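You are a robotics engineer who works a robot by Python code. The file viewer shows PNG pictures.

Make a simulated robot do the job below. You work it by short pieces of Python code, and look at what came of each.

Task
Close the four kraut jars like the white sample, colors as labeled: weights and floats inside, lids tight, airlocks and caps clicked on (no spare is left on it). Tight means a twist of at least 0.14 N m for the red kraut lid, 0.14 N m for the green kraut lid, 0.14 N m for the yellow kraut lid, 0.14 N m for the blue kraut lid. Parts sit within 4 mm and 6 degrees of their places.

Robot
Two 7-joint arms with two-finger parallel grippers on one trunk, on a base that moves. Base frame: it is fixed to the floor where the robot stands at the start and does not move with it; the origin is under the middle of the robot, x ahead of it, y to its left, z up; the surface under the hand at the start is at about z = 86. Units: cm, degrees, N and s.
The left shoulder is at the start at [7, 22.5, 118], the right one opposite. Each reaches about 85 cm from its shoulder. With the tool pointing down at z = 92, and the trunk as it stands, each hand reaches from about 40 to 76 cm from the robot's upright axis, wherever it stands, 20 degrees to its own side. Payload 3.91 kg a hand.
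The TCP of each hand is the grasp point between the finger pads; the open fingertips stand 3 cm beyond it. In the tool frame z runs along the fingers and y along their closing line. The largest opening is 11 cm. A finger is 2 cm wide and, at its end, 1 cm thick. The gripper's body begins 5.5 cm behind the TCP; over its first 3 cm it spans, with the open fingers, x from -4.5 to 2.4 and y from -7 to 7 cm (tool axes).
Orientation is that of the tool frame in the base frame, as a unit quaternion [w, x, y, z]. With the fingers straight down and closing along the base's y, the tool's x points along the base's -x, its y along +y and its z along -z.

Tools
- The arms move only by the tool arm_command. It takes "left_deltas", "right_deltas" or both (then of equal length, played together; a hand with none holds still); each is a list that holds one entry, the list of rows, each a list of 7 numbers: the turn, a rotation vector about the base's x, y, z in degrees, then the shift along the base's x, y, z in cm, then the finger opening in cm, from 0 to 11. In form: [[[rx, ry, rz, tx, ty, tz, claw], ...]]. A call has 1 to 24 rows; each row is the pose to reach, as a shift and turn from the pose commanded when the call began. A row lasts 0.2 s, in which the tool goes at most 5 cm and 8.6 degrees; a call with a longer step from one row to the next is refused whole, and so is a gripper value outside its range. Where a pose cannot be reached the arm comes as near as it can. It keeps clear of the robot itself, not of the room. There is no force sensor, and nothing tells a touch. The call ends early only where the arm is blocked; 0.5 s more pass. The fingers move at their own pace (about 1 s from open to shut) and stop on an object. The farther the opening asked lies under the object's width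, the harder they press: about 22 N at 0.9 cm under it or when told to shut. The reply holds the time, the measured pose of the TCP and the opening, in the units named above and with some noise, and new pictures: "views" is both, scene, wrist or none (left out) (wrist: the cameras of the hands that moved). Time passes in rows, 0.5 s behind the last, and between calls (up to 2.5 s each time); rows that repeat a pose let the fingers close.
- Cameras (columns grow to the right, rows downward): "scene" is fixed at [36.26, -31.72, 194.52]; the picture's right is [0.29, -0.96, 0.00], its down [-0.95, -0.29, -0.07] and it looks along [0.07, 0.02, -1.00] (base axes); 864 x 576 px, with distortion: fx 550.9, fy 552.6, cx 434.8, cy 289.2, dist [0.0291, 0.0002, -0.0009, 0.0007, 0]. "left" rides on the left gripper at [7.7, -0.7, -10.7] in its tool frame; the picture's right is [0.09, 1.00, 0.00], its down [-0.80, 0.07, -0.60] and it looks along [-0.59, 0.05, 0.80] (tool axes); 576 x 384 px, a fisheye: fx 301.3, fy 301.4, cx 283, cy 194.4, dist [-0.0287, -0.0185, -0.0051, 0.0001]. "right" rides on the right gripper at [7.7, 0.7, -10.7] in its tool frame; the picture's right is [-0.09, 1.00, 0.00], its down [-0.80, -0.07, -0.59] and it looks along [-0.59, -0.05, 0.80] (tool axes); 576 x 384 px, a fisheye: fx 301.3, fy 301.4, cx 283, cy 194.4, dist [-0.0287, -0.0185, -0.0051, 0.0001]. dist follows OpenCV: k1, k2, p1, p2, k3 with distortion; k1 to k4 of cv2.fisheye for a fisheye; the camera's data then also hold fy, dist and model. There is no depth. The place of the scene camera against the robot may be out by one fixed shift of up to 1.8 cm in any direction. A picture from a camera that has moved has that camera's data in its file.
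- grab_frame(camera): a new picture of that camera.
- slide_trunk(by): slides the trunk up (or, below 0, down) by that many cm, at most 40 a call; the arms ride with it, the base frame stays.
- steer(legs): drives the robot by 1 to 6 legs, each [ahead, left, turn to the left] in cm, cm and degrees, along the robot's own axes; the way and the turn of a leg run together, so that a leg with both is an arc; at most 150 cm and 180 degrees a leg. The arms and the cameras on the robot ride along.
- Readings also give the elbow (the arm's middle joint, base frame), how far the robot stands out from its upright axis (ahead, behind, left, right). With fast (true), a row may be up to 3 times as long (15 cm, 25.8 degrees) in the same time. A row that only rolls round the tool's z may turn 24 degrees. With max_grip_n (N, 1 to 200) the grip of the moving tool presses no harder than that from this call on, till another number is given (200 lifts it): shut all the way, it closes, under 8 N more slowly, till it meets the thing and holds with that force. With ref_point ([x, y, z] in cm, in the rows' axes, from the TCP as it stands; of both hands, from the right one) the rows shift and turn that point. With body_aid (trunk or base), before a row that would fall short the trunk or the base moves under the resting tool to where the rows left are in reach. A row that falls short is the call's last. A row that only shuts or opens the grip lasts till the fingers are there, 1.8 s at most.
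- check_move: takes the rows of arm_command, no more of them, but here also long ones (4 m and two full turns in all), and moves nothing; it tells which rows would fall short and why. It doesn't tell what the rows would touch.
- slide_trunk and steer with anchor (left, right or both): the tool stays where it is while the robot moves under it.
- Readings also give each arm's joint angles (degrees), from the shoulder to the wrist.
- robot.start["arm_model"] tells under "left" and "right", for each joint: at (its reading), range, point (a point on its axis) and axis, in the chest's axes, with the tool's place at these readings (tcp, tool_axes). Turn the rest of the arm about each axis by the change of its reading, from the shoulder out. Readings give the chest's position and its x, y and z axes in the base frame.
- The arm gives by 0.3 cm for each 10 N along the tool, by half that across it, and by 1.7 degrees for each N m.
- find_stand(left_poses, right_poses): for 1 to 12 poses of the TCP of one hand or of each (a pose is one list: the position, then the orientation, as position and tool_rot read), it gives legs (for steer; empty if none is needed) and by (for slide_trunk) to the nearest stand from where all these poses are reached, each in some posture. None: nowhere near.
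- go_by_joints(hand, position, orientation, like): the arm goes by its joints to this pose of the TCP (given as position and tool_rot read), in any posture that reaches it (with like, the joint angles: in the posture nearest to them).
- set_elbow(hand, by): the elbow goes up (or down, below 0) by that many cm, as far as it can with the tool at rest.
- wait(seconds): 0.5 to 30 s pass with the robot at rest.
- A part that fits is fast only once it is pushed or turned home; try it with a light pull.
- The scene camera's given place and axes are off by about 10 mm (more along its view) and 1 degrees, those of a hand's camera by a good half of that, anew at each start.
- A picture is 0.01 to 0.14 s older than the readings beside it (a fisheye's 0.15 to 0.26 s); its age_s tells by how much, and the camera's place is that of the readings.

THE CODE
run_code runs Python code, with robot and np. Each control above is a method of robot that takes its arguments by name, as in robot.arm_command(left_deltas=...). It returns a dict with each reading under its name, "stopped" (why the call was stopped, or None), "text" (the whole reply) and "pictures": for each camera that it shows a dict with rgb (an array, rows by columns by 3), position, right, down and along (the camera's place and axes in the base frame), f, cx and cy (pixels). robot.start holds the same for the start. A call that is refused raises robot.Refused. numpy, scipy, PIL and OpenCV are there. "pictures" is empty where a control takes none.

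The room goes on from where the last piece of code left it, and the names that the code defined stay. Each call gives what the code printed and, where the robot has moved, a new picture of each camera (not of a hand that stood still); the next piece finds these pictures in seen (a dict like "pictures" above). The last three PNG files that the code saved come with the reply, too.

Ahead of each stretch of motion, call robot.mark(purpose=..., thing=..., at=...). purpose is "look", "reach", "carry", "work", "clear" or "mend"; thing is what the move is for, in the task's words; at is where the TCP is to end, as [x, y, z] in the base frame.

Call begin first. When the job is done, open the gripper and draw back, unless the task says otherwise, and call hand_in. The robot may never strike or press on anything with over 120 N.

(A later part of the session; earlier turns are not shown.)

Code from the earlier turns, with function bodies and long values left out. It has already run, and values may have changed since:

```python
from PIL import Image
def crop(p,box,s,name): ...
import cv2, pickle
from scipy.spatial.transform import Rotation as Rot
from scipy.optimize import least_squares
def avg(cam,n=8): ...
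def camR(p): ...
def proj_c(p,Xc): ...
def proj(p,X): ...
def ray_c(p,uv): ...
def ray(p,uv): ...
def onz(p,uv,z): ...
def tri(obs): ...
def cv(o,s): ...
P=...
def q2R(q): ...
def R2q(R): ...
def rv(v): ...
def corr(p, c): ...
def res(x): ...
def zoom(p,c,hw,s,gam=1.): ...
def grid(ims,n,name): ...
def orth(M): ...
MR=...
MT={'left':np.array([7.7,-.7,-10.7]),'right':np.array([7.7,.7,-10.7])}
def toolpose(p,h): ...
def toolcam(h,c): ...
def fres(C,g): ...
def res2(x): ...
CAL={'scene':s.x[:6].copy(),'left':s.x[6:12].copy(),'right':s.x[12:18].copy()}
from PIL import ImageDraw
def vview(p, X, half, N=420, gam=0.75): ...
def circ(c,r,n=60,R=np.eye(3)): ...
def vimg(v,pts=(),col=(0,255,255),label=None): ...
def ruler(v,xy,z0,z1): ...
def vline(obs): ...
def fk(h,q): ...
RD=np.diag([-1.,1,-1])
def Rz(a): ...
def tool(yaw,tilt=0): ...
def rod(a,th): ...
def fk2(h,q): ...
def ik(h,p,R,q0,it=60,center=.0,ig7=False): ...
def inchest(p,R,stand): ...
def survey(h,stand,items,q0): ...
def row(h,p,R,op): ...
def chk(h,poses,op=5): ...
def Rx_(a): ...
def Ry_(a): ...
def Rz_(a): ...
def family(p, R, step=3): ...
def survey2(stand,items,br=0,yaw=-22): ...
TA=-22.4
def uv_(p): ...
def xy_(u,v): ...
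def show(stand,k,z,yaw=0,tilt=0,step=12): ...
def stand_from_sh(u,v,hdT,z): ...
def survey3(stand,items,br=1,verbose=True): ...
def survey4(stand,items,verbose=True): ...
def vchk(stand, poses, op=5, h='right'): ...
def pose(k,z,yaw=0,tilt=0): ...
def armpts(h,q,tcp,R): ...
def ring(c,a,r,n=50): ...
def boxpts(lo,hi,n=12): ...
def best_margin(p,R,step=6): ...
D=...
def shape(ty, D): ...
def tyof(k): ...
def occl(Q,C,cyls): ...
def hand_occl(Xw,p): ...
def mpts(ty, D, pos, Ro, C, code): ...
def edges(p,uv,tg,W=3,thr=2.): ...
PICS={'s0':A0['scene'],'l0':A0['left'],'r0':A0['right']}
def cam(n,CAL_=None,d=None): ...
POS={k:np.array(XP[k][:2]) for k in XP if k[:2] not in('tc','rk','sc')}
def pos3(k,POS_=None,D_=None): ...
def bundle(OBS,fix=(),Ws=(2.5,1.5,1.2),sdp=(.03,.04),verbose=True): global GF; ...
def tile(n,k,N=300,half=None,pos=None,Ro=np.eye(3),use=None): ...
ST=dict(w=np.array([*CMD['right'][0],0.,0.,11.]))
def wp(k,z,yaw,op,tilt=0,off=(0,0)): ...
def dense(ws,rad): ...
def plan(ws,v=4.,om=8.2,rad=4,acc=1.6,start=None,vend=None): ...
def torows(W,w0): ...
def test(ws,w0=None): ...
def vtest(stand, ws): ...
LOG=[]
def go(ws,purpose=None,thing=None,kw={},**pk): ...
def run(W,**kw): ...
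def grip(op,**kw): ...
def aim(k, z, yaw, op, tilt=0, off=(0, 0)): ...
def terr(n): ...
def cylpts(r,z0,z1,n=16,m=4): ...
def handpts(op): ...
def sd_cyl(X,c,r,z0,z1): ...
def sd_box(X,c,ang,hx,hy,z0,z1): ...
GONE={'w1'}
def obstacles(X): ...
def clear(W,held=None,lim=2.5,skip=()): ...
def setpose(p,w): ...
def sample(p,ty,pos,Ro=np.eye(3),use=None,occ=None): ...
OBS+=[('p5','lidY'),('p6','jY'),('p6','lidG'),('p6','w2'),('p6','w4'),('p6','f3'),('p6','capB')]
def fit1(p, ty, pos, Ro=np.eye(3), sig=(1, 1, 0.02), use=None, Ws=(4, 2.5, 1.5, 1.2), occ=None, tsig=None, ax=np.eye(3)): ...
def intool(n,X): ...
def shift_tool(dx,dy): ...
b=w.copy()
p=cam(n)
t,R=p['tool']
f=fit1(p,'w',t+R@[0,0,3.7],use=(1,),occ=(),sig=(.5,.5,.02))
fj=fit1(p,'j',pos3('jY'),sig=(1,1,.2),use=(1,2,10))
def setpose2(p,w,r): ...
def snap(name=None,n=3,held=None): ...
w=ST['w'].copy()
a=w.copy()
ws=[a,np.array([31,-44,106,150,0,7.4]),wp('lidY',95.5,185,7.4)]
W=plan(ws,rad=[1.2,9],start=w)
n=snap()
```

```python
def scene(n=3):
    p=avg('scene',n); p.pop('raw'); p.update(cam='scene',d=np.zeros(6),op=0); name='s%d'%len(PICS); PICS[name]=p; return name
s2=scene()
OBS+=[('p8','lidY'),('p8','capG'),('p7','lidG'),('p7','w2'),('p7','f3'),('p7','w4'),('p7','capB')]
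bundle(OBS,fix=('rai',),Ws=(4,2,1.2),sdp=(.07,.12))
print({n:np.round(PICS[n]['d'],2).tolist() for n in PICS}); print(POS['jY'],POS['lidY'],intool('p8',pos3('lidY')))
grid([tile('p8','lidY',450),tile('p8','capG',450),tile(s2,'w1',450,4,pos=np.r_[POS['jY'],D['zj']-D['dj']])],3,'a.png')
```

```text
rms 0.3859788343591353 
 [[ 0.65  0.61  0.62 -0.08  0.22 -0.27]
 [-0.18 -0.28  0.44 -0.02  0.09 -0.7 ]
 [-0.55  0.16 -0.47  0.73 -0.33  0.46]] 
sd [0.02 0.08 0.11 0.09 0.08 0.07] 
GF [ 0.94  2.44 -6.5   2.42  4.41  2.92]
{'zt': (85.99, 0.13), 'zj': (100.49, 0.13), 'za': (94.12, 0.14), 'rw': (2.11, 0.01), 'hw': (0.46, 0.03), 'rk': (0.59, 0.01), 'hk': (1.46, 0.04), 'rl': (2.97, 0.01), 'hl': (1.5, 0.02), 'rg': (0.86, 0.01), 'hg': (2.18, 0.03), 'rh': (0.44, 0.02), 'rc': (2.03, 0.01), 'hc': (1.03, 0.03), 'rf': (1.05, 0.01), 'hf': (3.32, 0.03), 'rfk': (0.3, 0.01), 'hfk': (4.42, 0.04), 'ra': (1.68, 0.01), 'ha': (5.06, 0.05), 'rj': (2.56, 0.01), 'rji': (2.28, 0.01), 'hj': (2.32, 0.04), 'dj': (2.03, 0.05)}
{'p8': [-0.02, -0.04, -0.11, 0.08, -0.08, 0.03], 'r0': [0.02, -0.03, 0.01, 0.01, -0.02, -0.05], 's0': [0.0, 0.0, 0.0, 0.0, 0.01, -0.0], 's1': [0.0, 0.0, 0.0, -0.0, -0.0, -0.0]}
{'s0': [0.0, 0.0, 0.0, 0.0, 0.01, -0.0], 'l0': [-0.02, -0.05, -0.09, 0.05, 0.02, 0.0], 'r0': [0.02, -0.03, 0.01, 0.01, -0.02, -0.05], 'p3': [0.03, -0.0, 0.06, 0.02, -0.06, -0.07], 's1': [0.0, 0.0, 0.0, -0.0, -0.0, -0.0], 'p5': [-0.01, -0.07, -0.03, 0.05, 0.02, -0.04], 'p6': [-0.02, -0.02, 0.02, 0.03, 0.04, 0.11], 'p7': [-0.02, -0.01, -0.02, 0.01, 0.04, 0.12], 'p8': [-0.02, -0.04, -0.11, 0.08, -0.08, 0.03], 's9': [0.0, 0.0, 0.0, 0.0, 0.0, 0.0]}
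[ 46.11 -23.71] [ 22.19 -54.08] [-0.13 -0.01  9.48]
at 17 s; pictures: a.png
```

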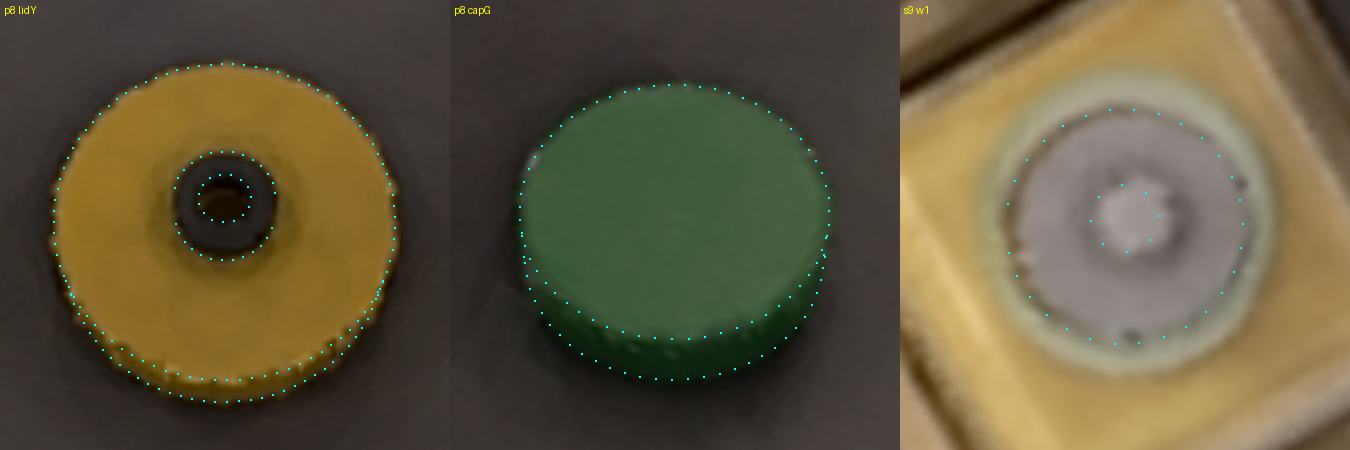

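```python
def aimrel(n,X,z,op,yaw=None,tilt=None,toolxy=(0,0)):
    # command that brings the tool point toolxy over X, from what picture n shows
    w=PICS[n]['w'].copy(); t,R=cam(n)['tool']; e=t-w[:3]
    w[:2]=np.array(X)[:2]-.6*e[:2]-(Rz(w[3])@RD@[toolxy[0],toolxy[1],0])[:2]; w[2]=z; w[5]=op; return w
def pick(w,thing,N=200,v=2.5):
    W=plan([w],v=v,acc=1.); w2=w.copy(); w2[5]=0
    robot.mark(purpose='reach',thing=thing,at=[round(float(x),1) for x in w[:3]])
    return run(list(W)+[w2],max_grip_n=N)
w=aimrel('p8',POS['lidY'],89.25,7.2); print(w)
r=pick(w,'yellow kraut lid',10)
n=snap(); p=cam(n); f=fit1(p,'lid',pos3('lidY'),sig=(.5,.5,.05)); print(intool(n,f['pos']),f['med'])
vimg(vview(p,f['pos']+[0,0,1],4.5,800),[f['X']]).save('a.png')
```

```text
[ 22.12 -54.1   89.25 185.     0.     7.2 ]
t=19.6 rows 6 tcp [22.27, -54.07, 89.01] d [ 0.15  0.03 -0.24] op 5.86 q [25.0, 127.3, -63.6, 118.7, -46.6, 15.3, -88.2] elb uv [ 19. -44.] 133.66 chest z 118.22 [270.0, -90.0] {}
p10 errs cam,tcp,rotcam,rottcp [ 0.17  0.1  -0.07  0.15  0.03 -0.24  0.24  0.29 -0.13  0.1   0.35 -0.07]
[-0.21 -0.    3.12] 0.2540049717680917
at 20 s; pictures: scene, right, a.png
```

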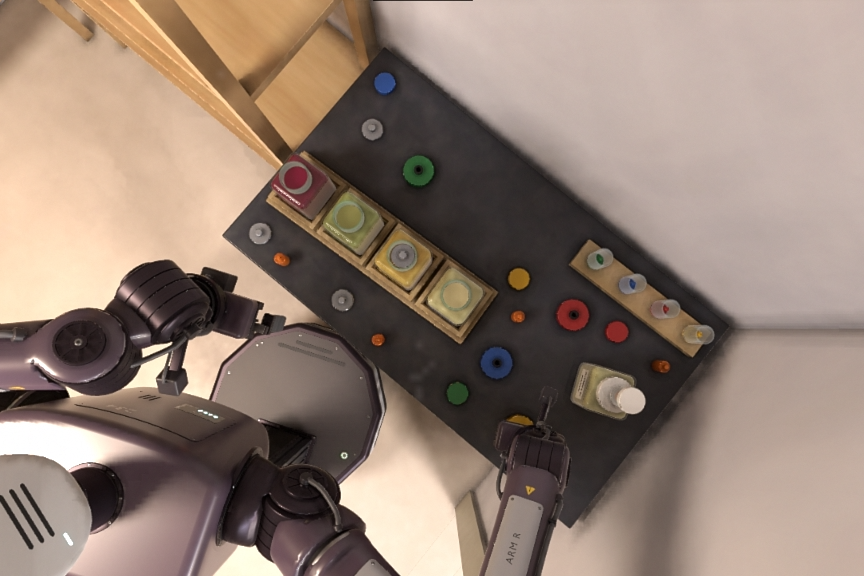

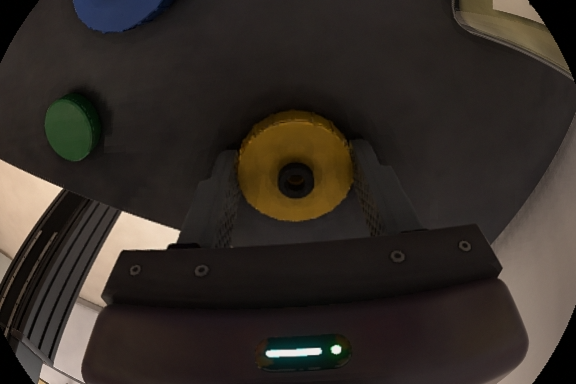

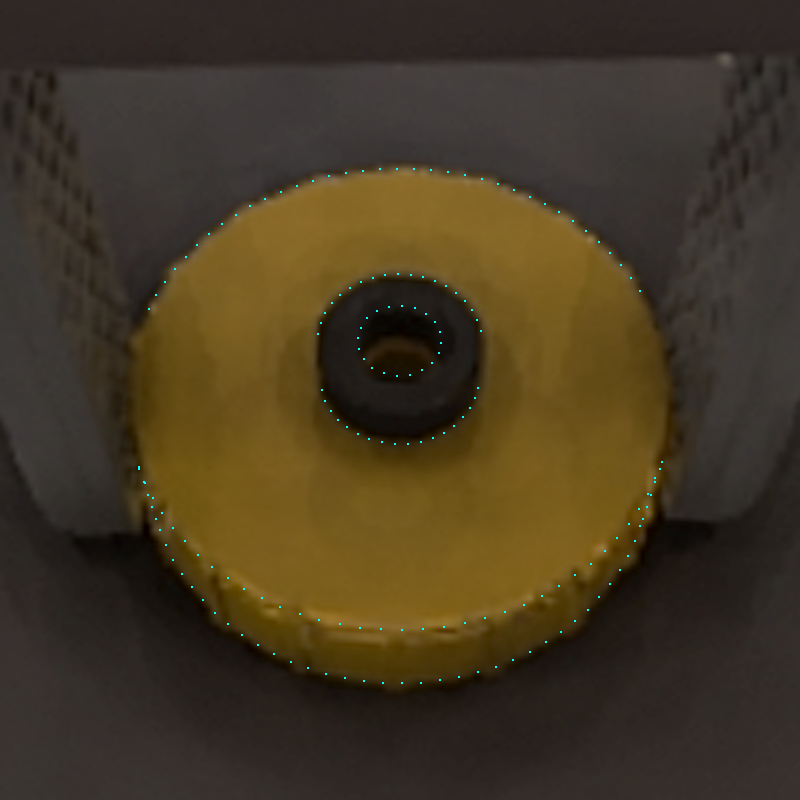

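```python
GONE.add('lidY'); HL=np.array([-.21,0,3.12])
def over(X,z,yaw,H,op=0,tilt=0):
    # TCP pose that puts the tool point H over X
    R=tool(yaw,tilt); return np.array([*(np.array(X)[:2]-(R@H)[:2]),z,yaw,tilt,op])
ws=[wp('lidY',97,190,0),np.array([31,-42,106.8,245,0,0]),over(POS['jY'],106.6,308,HL)]
W=plan(ws,rad=[5,8]); clear(W,cylpts(3,1,3.15)); t_=test(ws); print(t_)
if t_.startswith('every'):
    r=go(ws,'carry','yellow kraut lid',rad=[5,8])
    n=snap(held=[(3.25,1.5,3.3)]); p=cam(n); t,R=p['tool']
    f=fit1(p,'lid',t+R@HL,sig=(.5,.5,.02),occ=()); fj=fit1(p,'j',pos3('jY'),sig=(1,1,.05)); print(intool(n,f['pos']),intool(n,fj['pos']),fj['sd'],fj['n'],fj['pos'])
    vimg(vview(p,t+R@[0,0,4.5],5,900),[f['X'],fj['X']]).save('a.png')
```

```text
rows 19 clearances {'finger-table': (0.3, 0.0), 'held-table': (0.1, 0.0)}
every row is in reach
t=23.9 rows 19 tcp [46.12, -23.58, 106.45] d [ 0.14 -0.03 -0.15] op 5.85 q [-29.8, 144.9, 36.8, 109.2, -65.1, 39.5, -158.1] elb uv [ 34. -28.] 138.9 chest z 118.24 [330.0, -10.0] {}
p11 errs cam,tcp,rotcam,rottcp [ 0.15  0.1  -0.1   0.14 -0.03 -0.15 -0.12  0.13  0.16 -0.15 -0.05  0.2 ]
[-0.22 -0.01  3.12] [-0.3  -0.05  6.  ] [0.01 0.01 0.05 0.   0.  ] 26 [ 46.24 -23.8  100.5 ]
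at 24 s; pictures: scene, right, a.png
```

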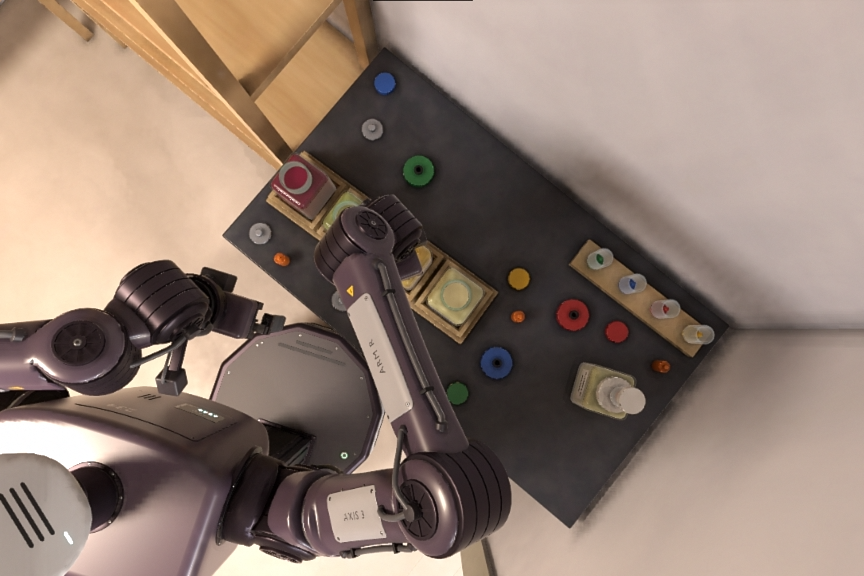

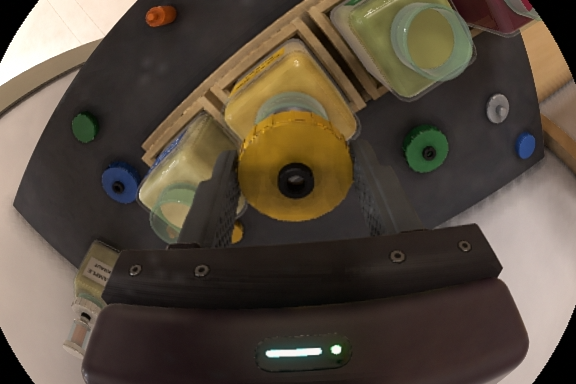

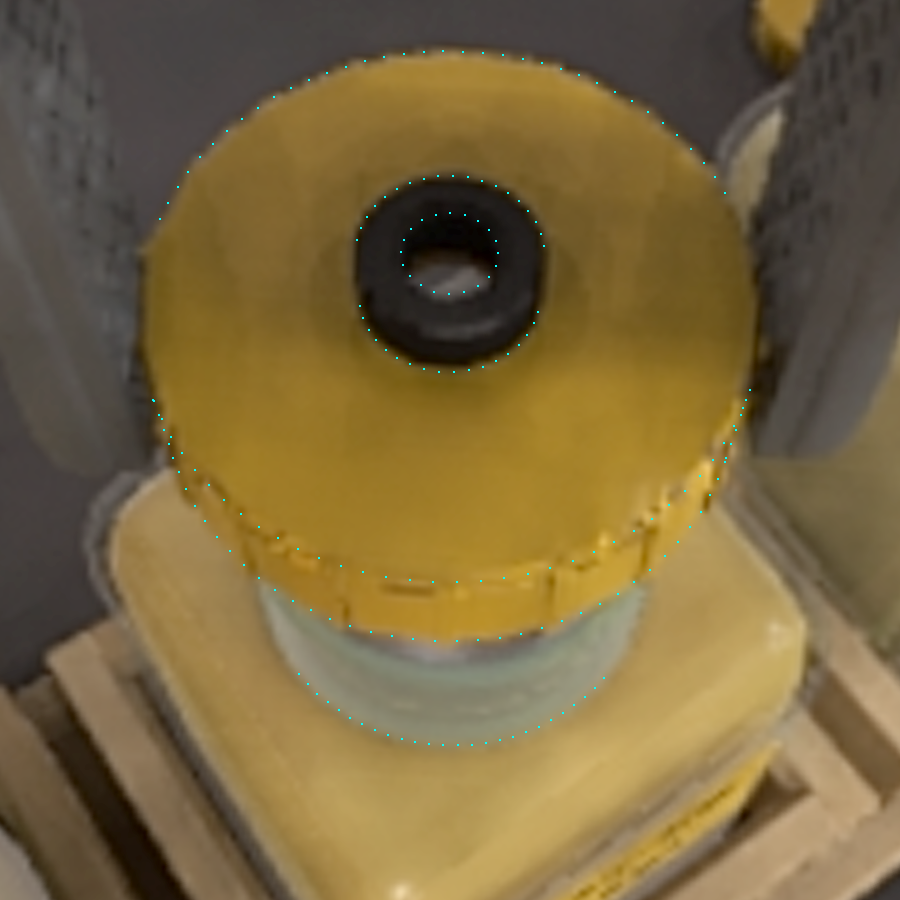

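```python
OBS+=[('p11','jY',(2,)),('p11','jG'),('p11','lidG'),('p11','lidB'),('p11','capG'),('p11','w4'),('p11','f3'),('p11','capB'),('p10','capG')]
w=ST['w'].copy(); w[:2]+=shift_tool(-.05,-.03); w[2]=102.65
W=plan([w],v=1.3,acc=.6)
robot.mark(purpose='carry',thing='yellow kraut lid',at=[round(float(x),1) for x in w[:3]])
r=run(W)
n=snap(held=[(3.25,1.5,3.3)]); p=cam(n); t,R=p['tool']
f=fit1(p,'lid',t+R@HL,sig=(.5,.5,.2),occ=()); print(intool(n,f['pos']),f['pos'])
def locate(n,ks,Ws=(4,2,1.2),sdp=(.15,.25),quiet=False):
    # fit only the picture's pose to known parts
    p0=PICS[n]
    for W in Ws:
        p=cam(n); M=[]
        for k in ks:
            k,use=(k,None) if isinstance(k,str) else k
            code,uv,tg,X=sample(p,tyof(k),pos3(k),use=use)
            if len(code)>3: e,nr,w=edges(p,uv,tg,W); M.append((k,code,e,nr,w*min(1,np.sqrt(25/len(code)))))
        def res(d):
            q=corr(p0,CAL['right']+d); out=[d/np.repeat(sdp,3)]
            for k,code,e,nr,w in M:
                Q,_=mpts(tyof(k),D,pos3(k),np.eye(3),q['position'],code); r=((proj(q,Q+pos3(k))-e)*nr).sum(1)/.45; out.append(w*np.sign(r)*np.sqrt(np.log1p(r*r)))
            return np.concatenate(out)
        s=least_squares(res,p0['d']); p0['d']=s.x
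    t,R=cam(n)['tool']; w=p0['w']; out=np.r_[t-w[:3],Rot.from_matrix(R@tool(w[3],w[4]).T).as_rotvec(degrees=True)]
    if not quiet: print(n,'seen pose - cmd',np.round(out,2),'sd',np.round(np.sqrt(np.diag(np.linalg.inv(s.jac.T@s.jac))),2))
    return out
for m in('p11',n): locate(m,['jG','lidG','lidB','capG','w4','f3','capB'])
vimg(vview(p,t+R@[0,0,3.5],5,900),[f['X']]).save('a.png')
```

```text
t=25.3 rows 6 tcp [46.14, -23.67, 102.83] d [ 0.16 -0.06  0.18] op 5.9 q [-36.1, 142.0, 39.6, 110.1, -65.9, 33.2, -157.5] elb uv [ 36. -28.] 136.96 chest z 118.16 [330.0, -10.0] {}
p12 errs cam,tcp,rotcam,rottcp [ 0.03 -0.02  0.23  0.16 -0.06  0.18 -0.37  0.17  0.15 -0.26 -0.    0.15]
[-0.21 -0.01  3.09] [ 46.18 -23.83  99.72]
p11 seen pose - cmd [-0.03  0.13 -0.17 -0.23 -0.07 -0.23] sd [0.02 0.03 0.01 0.05 0.03 0.02]
p12 seen pose - cmd [ 0.01  0.08  0.31 -0.34  0.    0.05] sd [0.02 0.02 0.01 0.05 0.03 0.02]
at 25 s; pictures: scene, right, a.png
```

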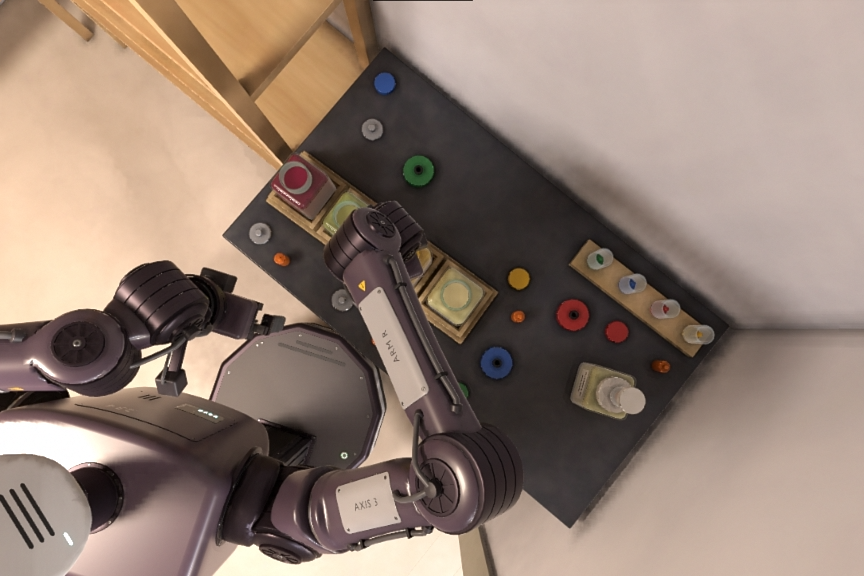

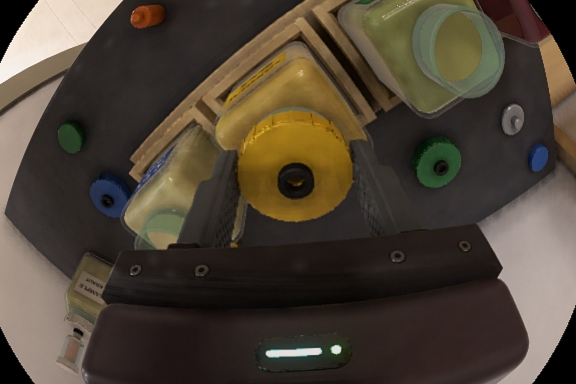

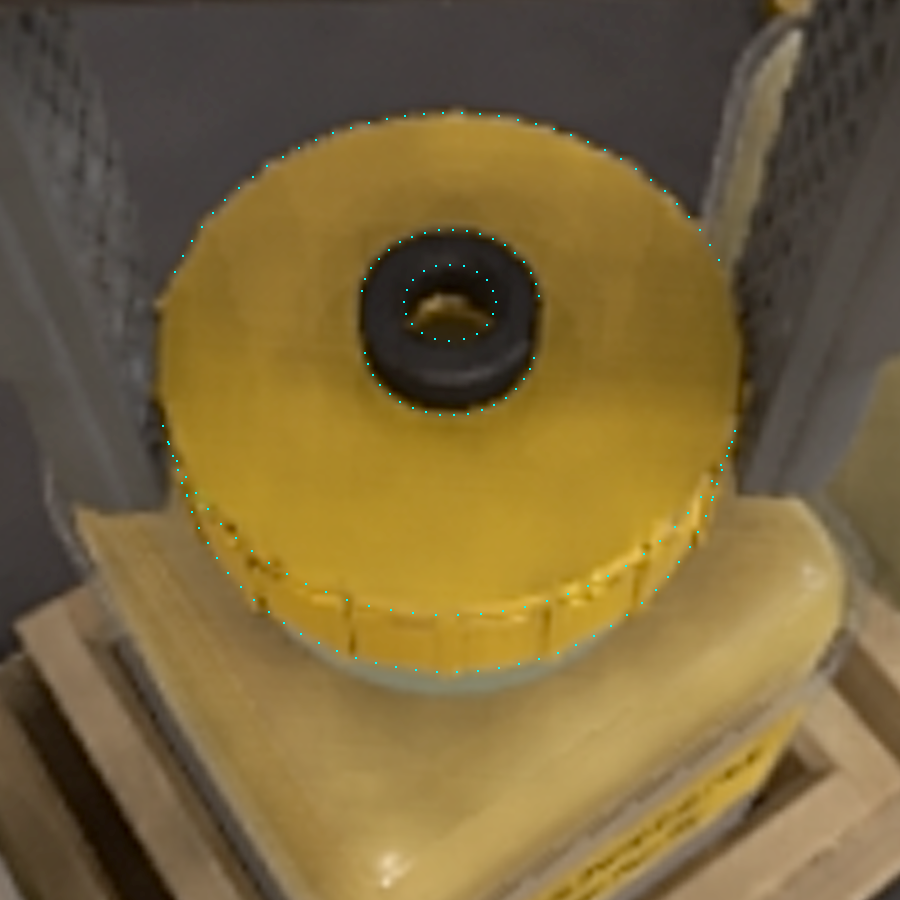

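```python
def screw(deg,H,dz=0,step=18,thing=None):
    w0=ST['w'].copy(); c=w0[:2]+(tool(w0[3])@H)[:2]; n=int(np.ceil(deg/step))+1
    sp=np.ones(n); sp[0]=sp[-1]=.5; f=np.cumsum(sp)/sp.sum()
    W=[over(c,w0[2]+dz*x,w0[3]-deg*x,H,w0[5]) for x in f]
    if thing: robot.mark(purpose='work',thing=thing,at=[round(float(x),1) for x in W[-1][:3]])
    return W
W=screw(240,HL,-.05,thing='yellow kraut lid'); print(test([W[4],W[9],W[-1]]))
try: r=run(W)
except robot.Refused as e: print('refused',e)
n=snap(held=[(3.25,1.5,3.3)]); p=cam(n); t,R=p['tool']
f=fit1(p,'lid',t+R@HL,sig=(.5,.5,.2),occ=()); print(intool(n,f['pos']),f['pos'])
locate(n,['lidG','w4','f3','capB','w2'])
vimg(vview(p,t+R@[0,0,3.5],5,900),[]).save('a.png')
```

```text
every row is in reach
t=28.7 rows 15 tcp [46.12, -23.89, 102.5] d [ 0.09  0.08 -0.1 ] op 5.82 q [-41.4, 137.5, 46.5, 109.2, -72.1, 29.6, 80.1] elb uv [ 38. -30.] 134.39 chest z 118.18 [90.0, -250.0] {}
p13 errs cam,tcp,rotcam,rottcp [ 0.14  0.03 -0.03  0.09  0.08 -0.1   0.17  0.04 -0.07  0.1   0.06 -0.02]
[-0.3   0.01  2.92] [ 46.23 -23.64  99.63]
p13 seen pose - cmd [ 0.16  0.05  0.08  0.18 -0.04 -0.01] sd [0.1  0.09 0.05 0.17 0.15 0.09]
at 29 s; pictures: scene, right, a.png
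```

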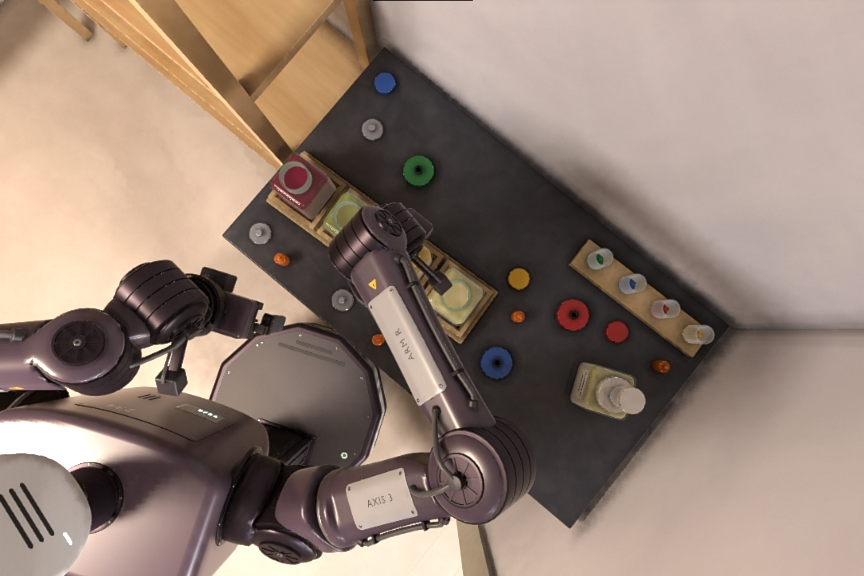

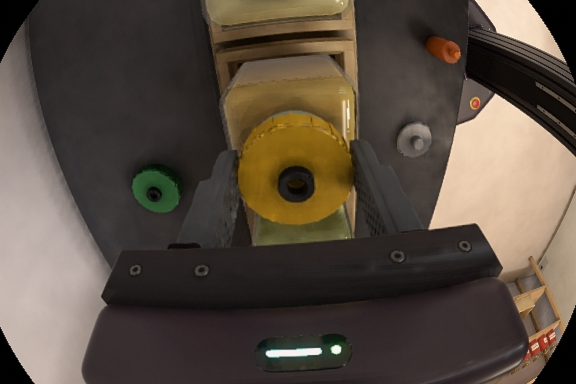

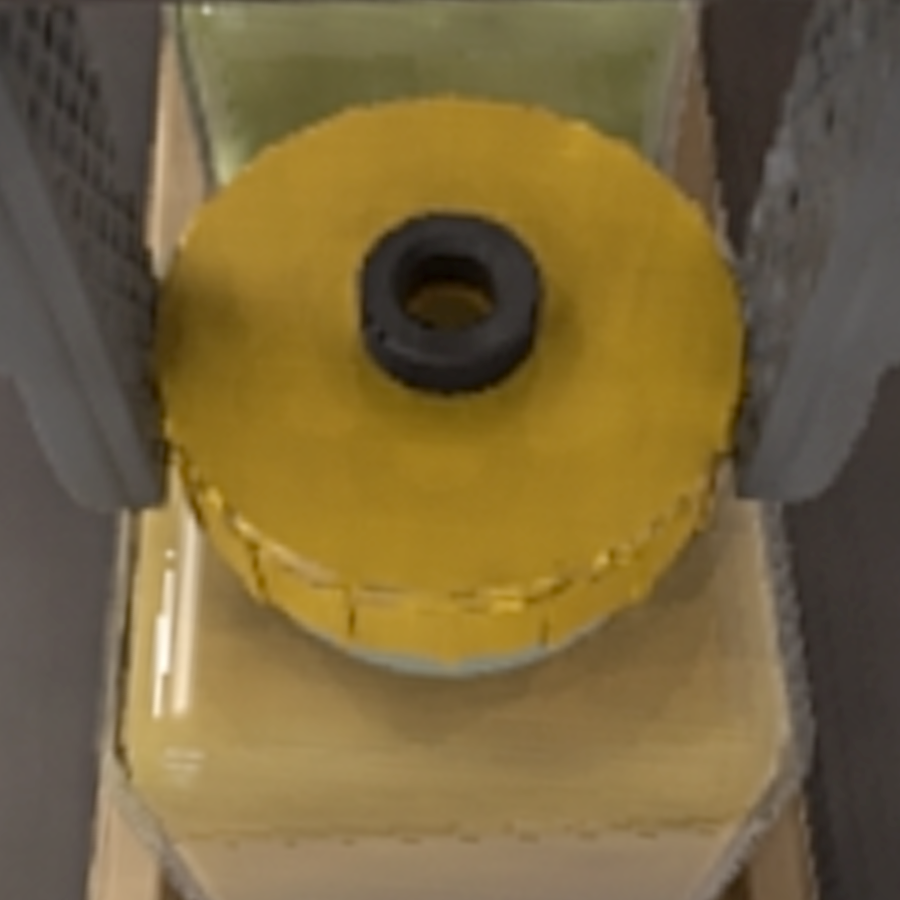

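```python
def unwrap(n,H,r=3.0):
    p=cam(n); t,R=p['tool']; a=np.radians(np.arange(-70,70,.125)); z=np.arange(-1.9,.3,.02)
    A,Z=np.meshgrid(a,z); Q=np.c_[(H[0]+r*np.cos(A)).ravel(),(H[1]-r*np.sin(A)).ravel(),(H[2]+Z).ravel()]
    uv=proj(p,Q@R.T+t).astype(np.float32).reshape(*A.shape,2); im=cv2.remap(p['rgb'],uv[...,0],uv[...,1],cv2.INTER_CUBIC).astype(float)
    im=np.clip(im/np.percentile(im,95)*230,0,255).astype(np.uint8); return Image.fromarray(im)
def lidstate(n,H,ks):
    p=cam(n); t,R=p['tool']; f=fit1(p,'lid',t+R@H,sig=(.5,.5,.2),occ=()); H=intool(n,f['pos']); locate(n,ks); t,R=cam(n)['tool']
    print('lid in tool',H,'world',t+R@H); PICS[n]['H']=H; return H
HL2=np.array([-.27,0,2.92])
W=screw(84,HL2,-.05,thing='yellow kraut lid'); t_=test([W[-1]]); print(t_)
r=run(W)
n=snap(held=[(3.25,1.4,3.2)]); H=lidstate(n,HL2,['w4','f3','capB','w2','lidG','lidB','capG','f4','w3','jG','jB'])
grid([unwrap('p11',HL),unwrap('p12',HL),unwrap('p13',np.array([-.3,0,2.92])),unwrap(n,H)],1,'a.png')
```

```text
every row is in reach
t=30.2 rows 6 tcp [45.84, -23.67, 102.38] d [-0.04 -0.03 -0.17] op 5.82 q [-42.4, 136.9, 48.3, 109.7, -73.3, 28.6, 164.6] elb uv [ 38. -30.] 134.09 chest z 118.14 [10.0, -340.0] {}
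p14 errs cam,tcp,rotcam,rottcp [ 0.03 -0.06  0.01 -0.04 -0.03 -0.17 -0.1  -0.14 -0.17 -0.02 -0.11 -0.33]
p14 seen pose - cmd [-0.03  0.03 -0.13 -0.22 -0.14  0.48] sd [0.02 0.02 0.01 0.05 0.04 0.02]
lid in tool [-0.28 -0.    2.88] world [ 46.11 -23.7   99.55]
at 30 s; pictures: scene, right, a.png
```

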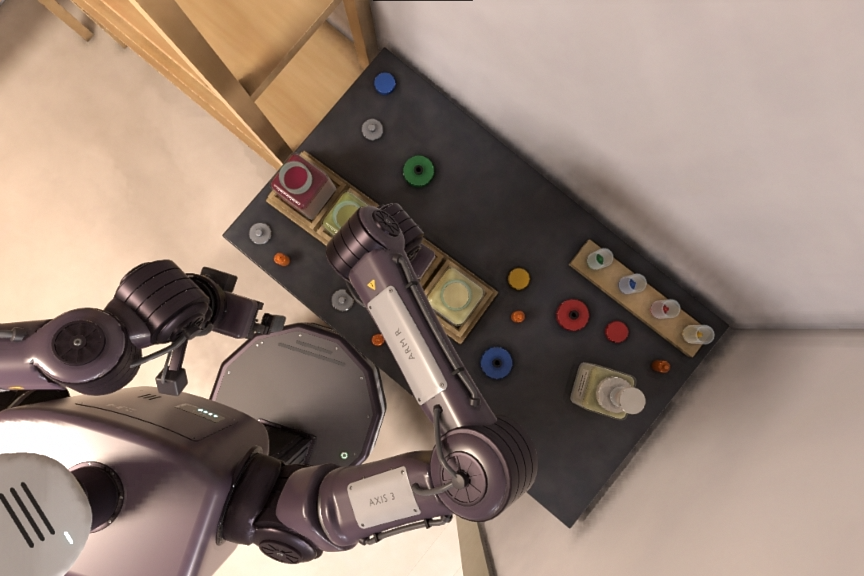

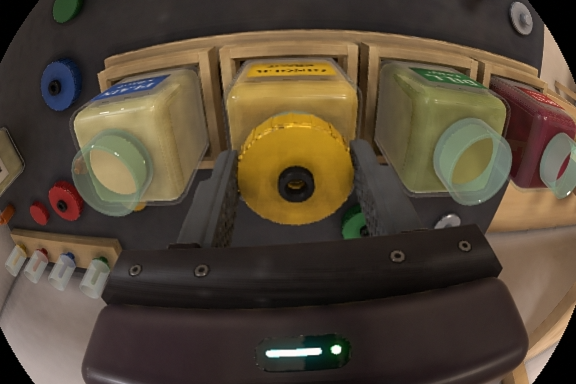

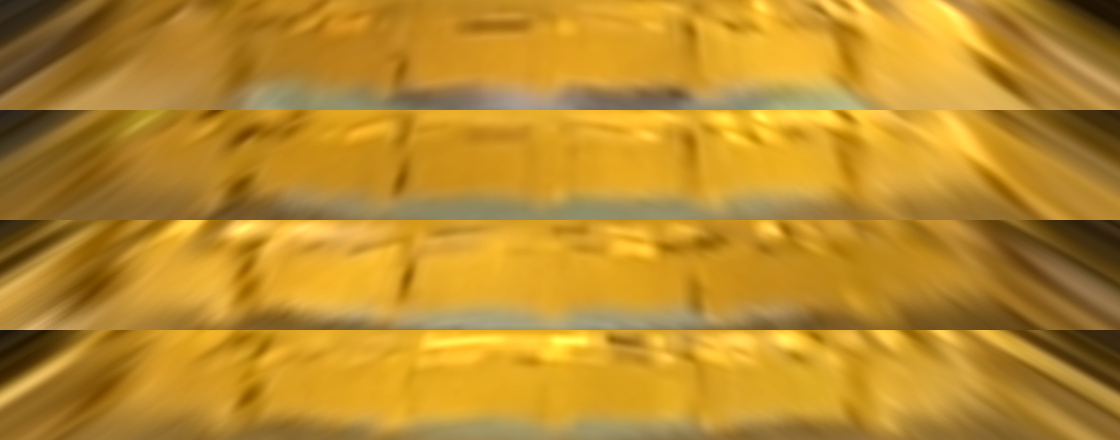

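```python
print({k:np.round(v,2).tolist() for k,v in POS.items()})
PICS['p11']['occ']=[(PICS['p11']['w'][:3],tool(308),[(3.25,1.5,3.3)])]
OBS+=[('p14',k) for k in('jB','jG','lidB','capG','lidR','capR','aG','aB','aR','aY','w3')]+[('p12',k) for k in('jG','lidG','lidB','capG','w4','capB')]
bundle(OBS,fix=('rai',),Ws=(3,1.5,1.2),sdp=(.1,.25))
for n in PICS:
    if PICS[n]['cam']=='right':
        t,R=cam(n)['tool']; w=PICS[n]['w']; print(n,np.round(np.r_[t-w[:3],Rot.from_matrix(R@tool(w[3],w[4]).T).as_rotvec(degrees=True)],2),np.round(PICS[n]['e']/.8,2),PICS[n]['r']['right_joint angles'][6])
X,e=tri([(cam('s0'),P['scap']['scene']),(cam('r0'),P['scap']['right'])]); print(X,e); XS=X
ims=[]
for n in('r0','p11','p12','s0'):
    p=cam(n); v=vview(p,[*X[:2],100],7.5,750); ims.append(vimg(v,[circ(X,2.03),circ(X-[0,0,1.03],2.03),circ([*X[:2],99.3],2.97),circ([*X[:2],97.8],2.97),circ([*X[:2],96.65],2.56)]))
grid(ims,2,'a.png')
```

```text
{'capY': [50.03, -45.67], 'capR': [45.84, -66.68], 'capG': [25.41, -40.73], 'lidY': [22.19, -54.08], 'lidB': [33.22, -46.17], 'lidR': [46.39, -57.58], 'lidG': [64.37, -20.63], 'f1': [42.87, -47.46], 'f2': [41.99, -76.14], 'f3': [30.67, -23.17], 'f4': [39.73, -0.75], 'w1': [17.51, -65.6], 'w2': [35.75, -14.08], 'w3': [43.36, 5.33], 'w4': [69.78, -9.29], 'aY': [49.43, -79.51], 'aR': [52.13, -72.51], 'jB': [42.38, -34.59], 'jG': [49.81, -12.86], 'jR': [53.53, -2.0], 'capB': [79.27, -8.91], 'jY': [46.11, -23.71], 'aG': [57.44, -58.46], 'aB': [54.78, -65.49]}
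rms 0.3651824079029766 
 [[ 0.8   0.63  0.62 -0.07  0.15 -0.19]
 [-0.17 -0.31  0.42 -0.16  0.07 -0.7 ]
 [-0.55  0.13 -0.5   0.59 -0.31  0.44]] 
sd [0.02 0.08 0.11 0.09 0.08 0.08] 
GF [ 0.94  2.45 -6.51  2.42  4.42  2.9 ]
{'zt': (86.01, 0.13), 'zj': (100.5, 0.13), 'za': (94.18, 0.13), 'rw': (2.11, 0.01), 'hw': (0.48, 0.03), 'rk': (0.59, 0.01), 'hk': (1.48, 0.03), 'rl': (2.96, 0.01), 'hl': (1.5, 0.02), 'rg': (0.86, 0.01), 'hg': (2.17, 0.02), 'rh': (0.44, 0.01), 'rc': (2.04, 0.01), 'hc': (1.04, 0.02), 'rf': (1.04, 0.01), 'hf': (3.33, 0.03), 'rfk': (0.31, 0.01), 'hfk': (4.42, 0.04), 'ra': (1.68, 0.01), 'ha': (5.02, 0.04), 'rj': (2.58, 0.01), 'rji': (2.31, 0.01), 'hj': (2.29, 0.03), 'dj': (2.05, 0.02)}
{'p8': [0.0, -0.01, -0.1, 0.13, -0.19, 0.11], 'r0': [0.02, -0.02, 0.01, 0.12, -0.07, 0.02], 's0': [0.0, 0.0, -0.0, -0.01, 0.01, -0.01], 's1': [0.0, 0.0, 0.0, -0.0, 0.01, -0.01]}
r0 [ 0.09 -0.05 -0.08 -0.    0.21 -0.05] [ 0.14 -0.07 -0.06  0.03  0.12  0.01] 114.1
p3 [ 0.04  0.05 -0.19 -0.11  0.25  0.11] [ 0.04  0.05 -0.16 -0.15  0.08  0.22] 113.3
p5 [0.   0.16 0.07 0.11 0.15 0.26] [0.07 0.12 0.13 0.05 0.08 0.22] 114.9
p6 [ 0.2   0.04 -0.18 -0.21  0.19 -0.16] [ 0.21  0.15 -0.16 -0.22  0.05 -0.04] 57.9
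p7 [ 0.16 -0.13  0.12 -0.17  0.17 -0.28] [ 0.16 -0.07  0.15 -0.19  0.   -0.19] 59.7
p8 [ 0.11  0.03 -0.03  0.26 -0.22 -0.23] [ 0.02 -0.01 -0.1   0.21 -0.12 -0.03] -88.8
p10 [ 0.21  0.12 -0.14  0.17  0.14 -0.2 ] [ 0.16  0.06 -0.16  0.17  0.32 -0.1 ] -88.2
p11 [ 0.    0.08 -0.18 -0.07  0.04 -0.3 ] [ 0.15  0.03 -0.12 -0.13  0.04  0.18] -158.1
p12 [ 0.04  0.02  0.31 -0.19  0.11  0.  ] [ 0.09 -0.04  0.2  -0.31  0.08  0.15] -157.5
p13 [ 0.16  0.05  0.08  0.18 -0.04 -0.01] [ 0.11  0.05 -0.07  0.13  0.05 -0.04] 80.1
p14 [-0.   -0.   -0.13 -0.14  0.01  0.45] [-0.   -0.05 -0.08 -0.06 -0.13 -0.25] 164.6
[ 34.37 -65.61 106.24] [array([0.1, 0.3]), array([0.2, 0.2])]
at 30 s; pictures: a.png
```

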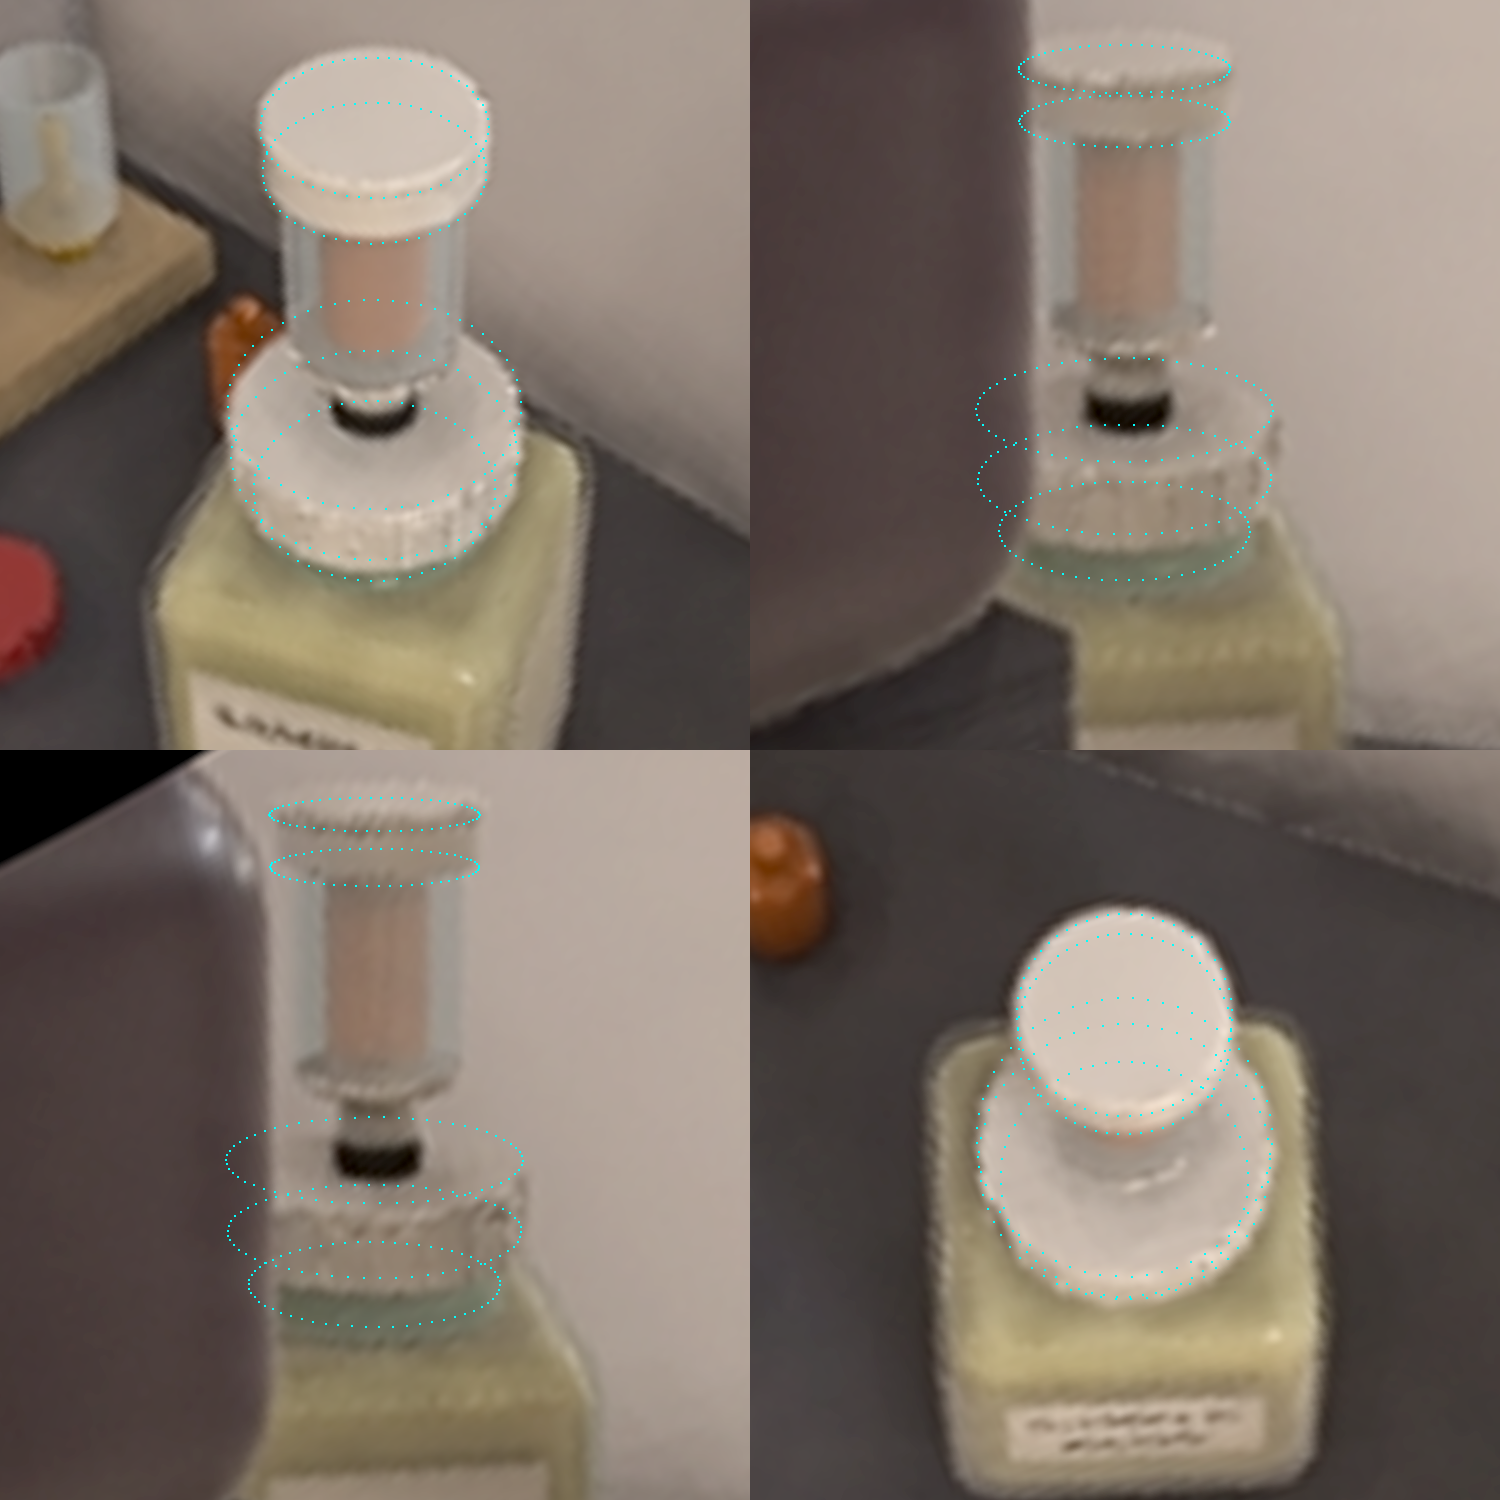

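```python
n=snap(held=[(3.25,1.4,3.2)]); print(PICS[n]['age_s'],PICS['p14']['age_s'],PICS[n]['rd'],PICS['p14']['rd'])
H=lidstate(n,HL2,['w3','lidB','capG','lidR','capR','aG','aB','aR','jG','jB'])
print(np.abs(PICS[n]['rgb'].astype(float)-PICS['p14']['rgb']).mean())
locate('p14',['w3','lidB','capG','lidR','capR','aG','aB','aR'])
q=dict(PICS['p14']); q['rgb']=ST['r']['pictures']['right']['rgb']; q['d']=np.zeros(6); PICS['tmp']=q; locate('tmp',['w3','lidB','capG','lidR','capR','aG','aB','aR','jG','jB']); PICS.pop('tmp')
grid([Image.fromarray(PICS[m]['rgb']).crop((180,20,400,170)).resize((880,600),Image.BICUBIC) for m in('p14',n)],1,'a.png')
```

```text
p15 errs cam,tcp,rotcam,rottcp [ 0.03 -0.06  0.01 -0.04 -0.03 -0.17 -0.1  -0.14 -0.17 -0.02 -0.11 -0.33]
0.167 0.167 {'position': array([ 38.68, -20.87, 113.24]), 'right': array([ 0.36,  0.93, -0.  ]), 'down': array([ 0.75, -0.29,  0.6 ]), 'along': array([ 0.56, -0.22, -0.8 ])} {'position': array([ 38.68, -20.87, 113.24]), 'right': array([ 0.36,  0.93, -0.  ]), 'down': array([ 0.75, -0.29,  0.6 ]), 'along': array([ 0.56, -0.22, -0.8 ])}
p15 seen pose - cmd [-0.   -0.   -0.13 -0.14  0.01  0.45] sd [0.02 0.02 0.01 0.04 0.03 0.02]
lid in tool [-0.27 -0.    2.84] world [ 46.13 -23.73  99.58]
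5.952594521604938
p14 seen pose - cmd [ 0.02  0.04 -0.15 -0.19  0.08  0.44] sd [0.05 0.03 0.03 0.08 0.06 0.03]
Traceback (most recent call last):
  File "code45", line 6, in <module>
    q=dict(PICS['p14']); q['rgb']=ST['r']['pictures']['right']['rgb']; q['d']=np.zeros(6); PICS['tmp']=q; locate('tmp',['w3','lidB','capG','lidR','capR','aG','aB','aR','jG','jB']); PICS.pop('tmp')
                                  ~~~~~~~~~~~~~~~~~~~^^^^^^^^^
KeyError: 'right'
at 30 s; pictures: none, as the robot has not moved
```

```python
def ortho(p,c,z,half,N=600,ang=TA,gam=.75):
    # plan view of the plane z; picture up = +u, left = +v
    g=np.linspace(half,-half,N); V,U=np.meshgrid(g,g); XY=np.c_[U.ravel(),V.ravel()]@Rz(ang)[:2,:2].T+np.array(c)[:2]
    uv=proj(p,np.c_[XY,np.full(len(XY),z)]).astype(np.float32).reshape(N,N,2); im=cv2.remap(p['rgb'],uv[...,0],uv[...,1],cv2.INTER_CUBIC)
    im=Image.fromarray((255*(im/255.)**gam).astype(np.uint8)); return im
def lines(im,half,at):
    d=ImageDraw.Draw(im); N=im.size[0]
    for a in at:
        x=(half-a)/(2*half)*N
        for k in range(0,N,8): d.point((x,k),fill=(0,255,255)); d.point((k,x),fill=(0,255,255))
    return im
grid([lines(ortho(cam(m),POS['jY'],97.3,7,480,TA+3.9),7,(-4,4)) for m in('s1','p6','p11','p12','p13','p14')],3,'a.png')
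```

```text
at 30 s; pictures: a.png
```

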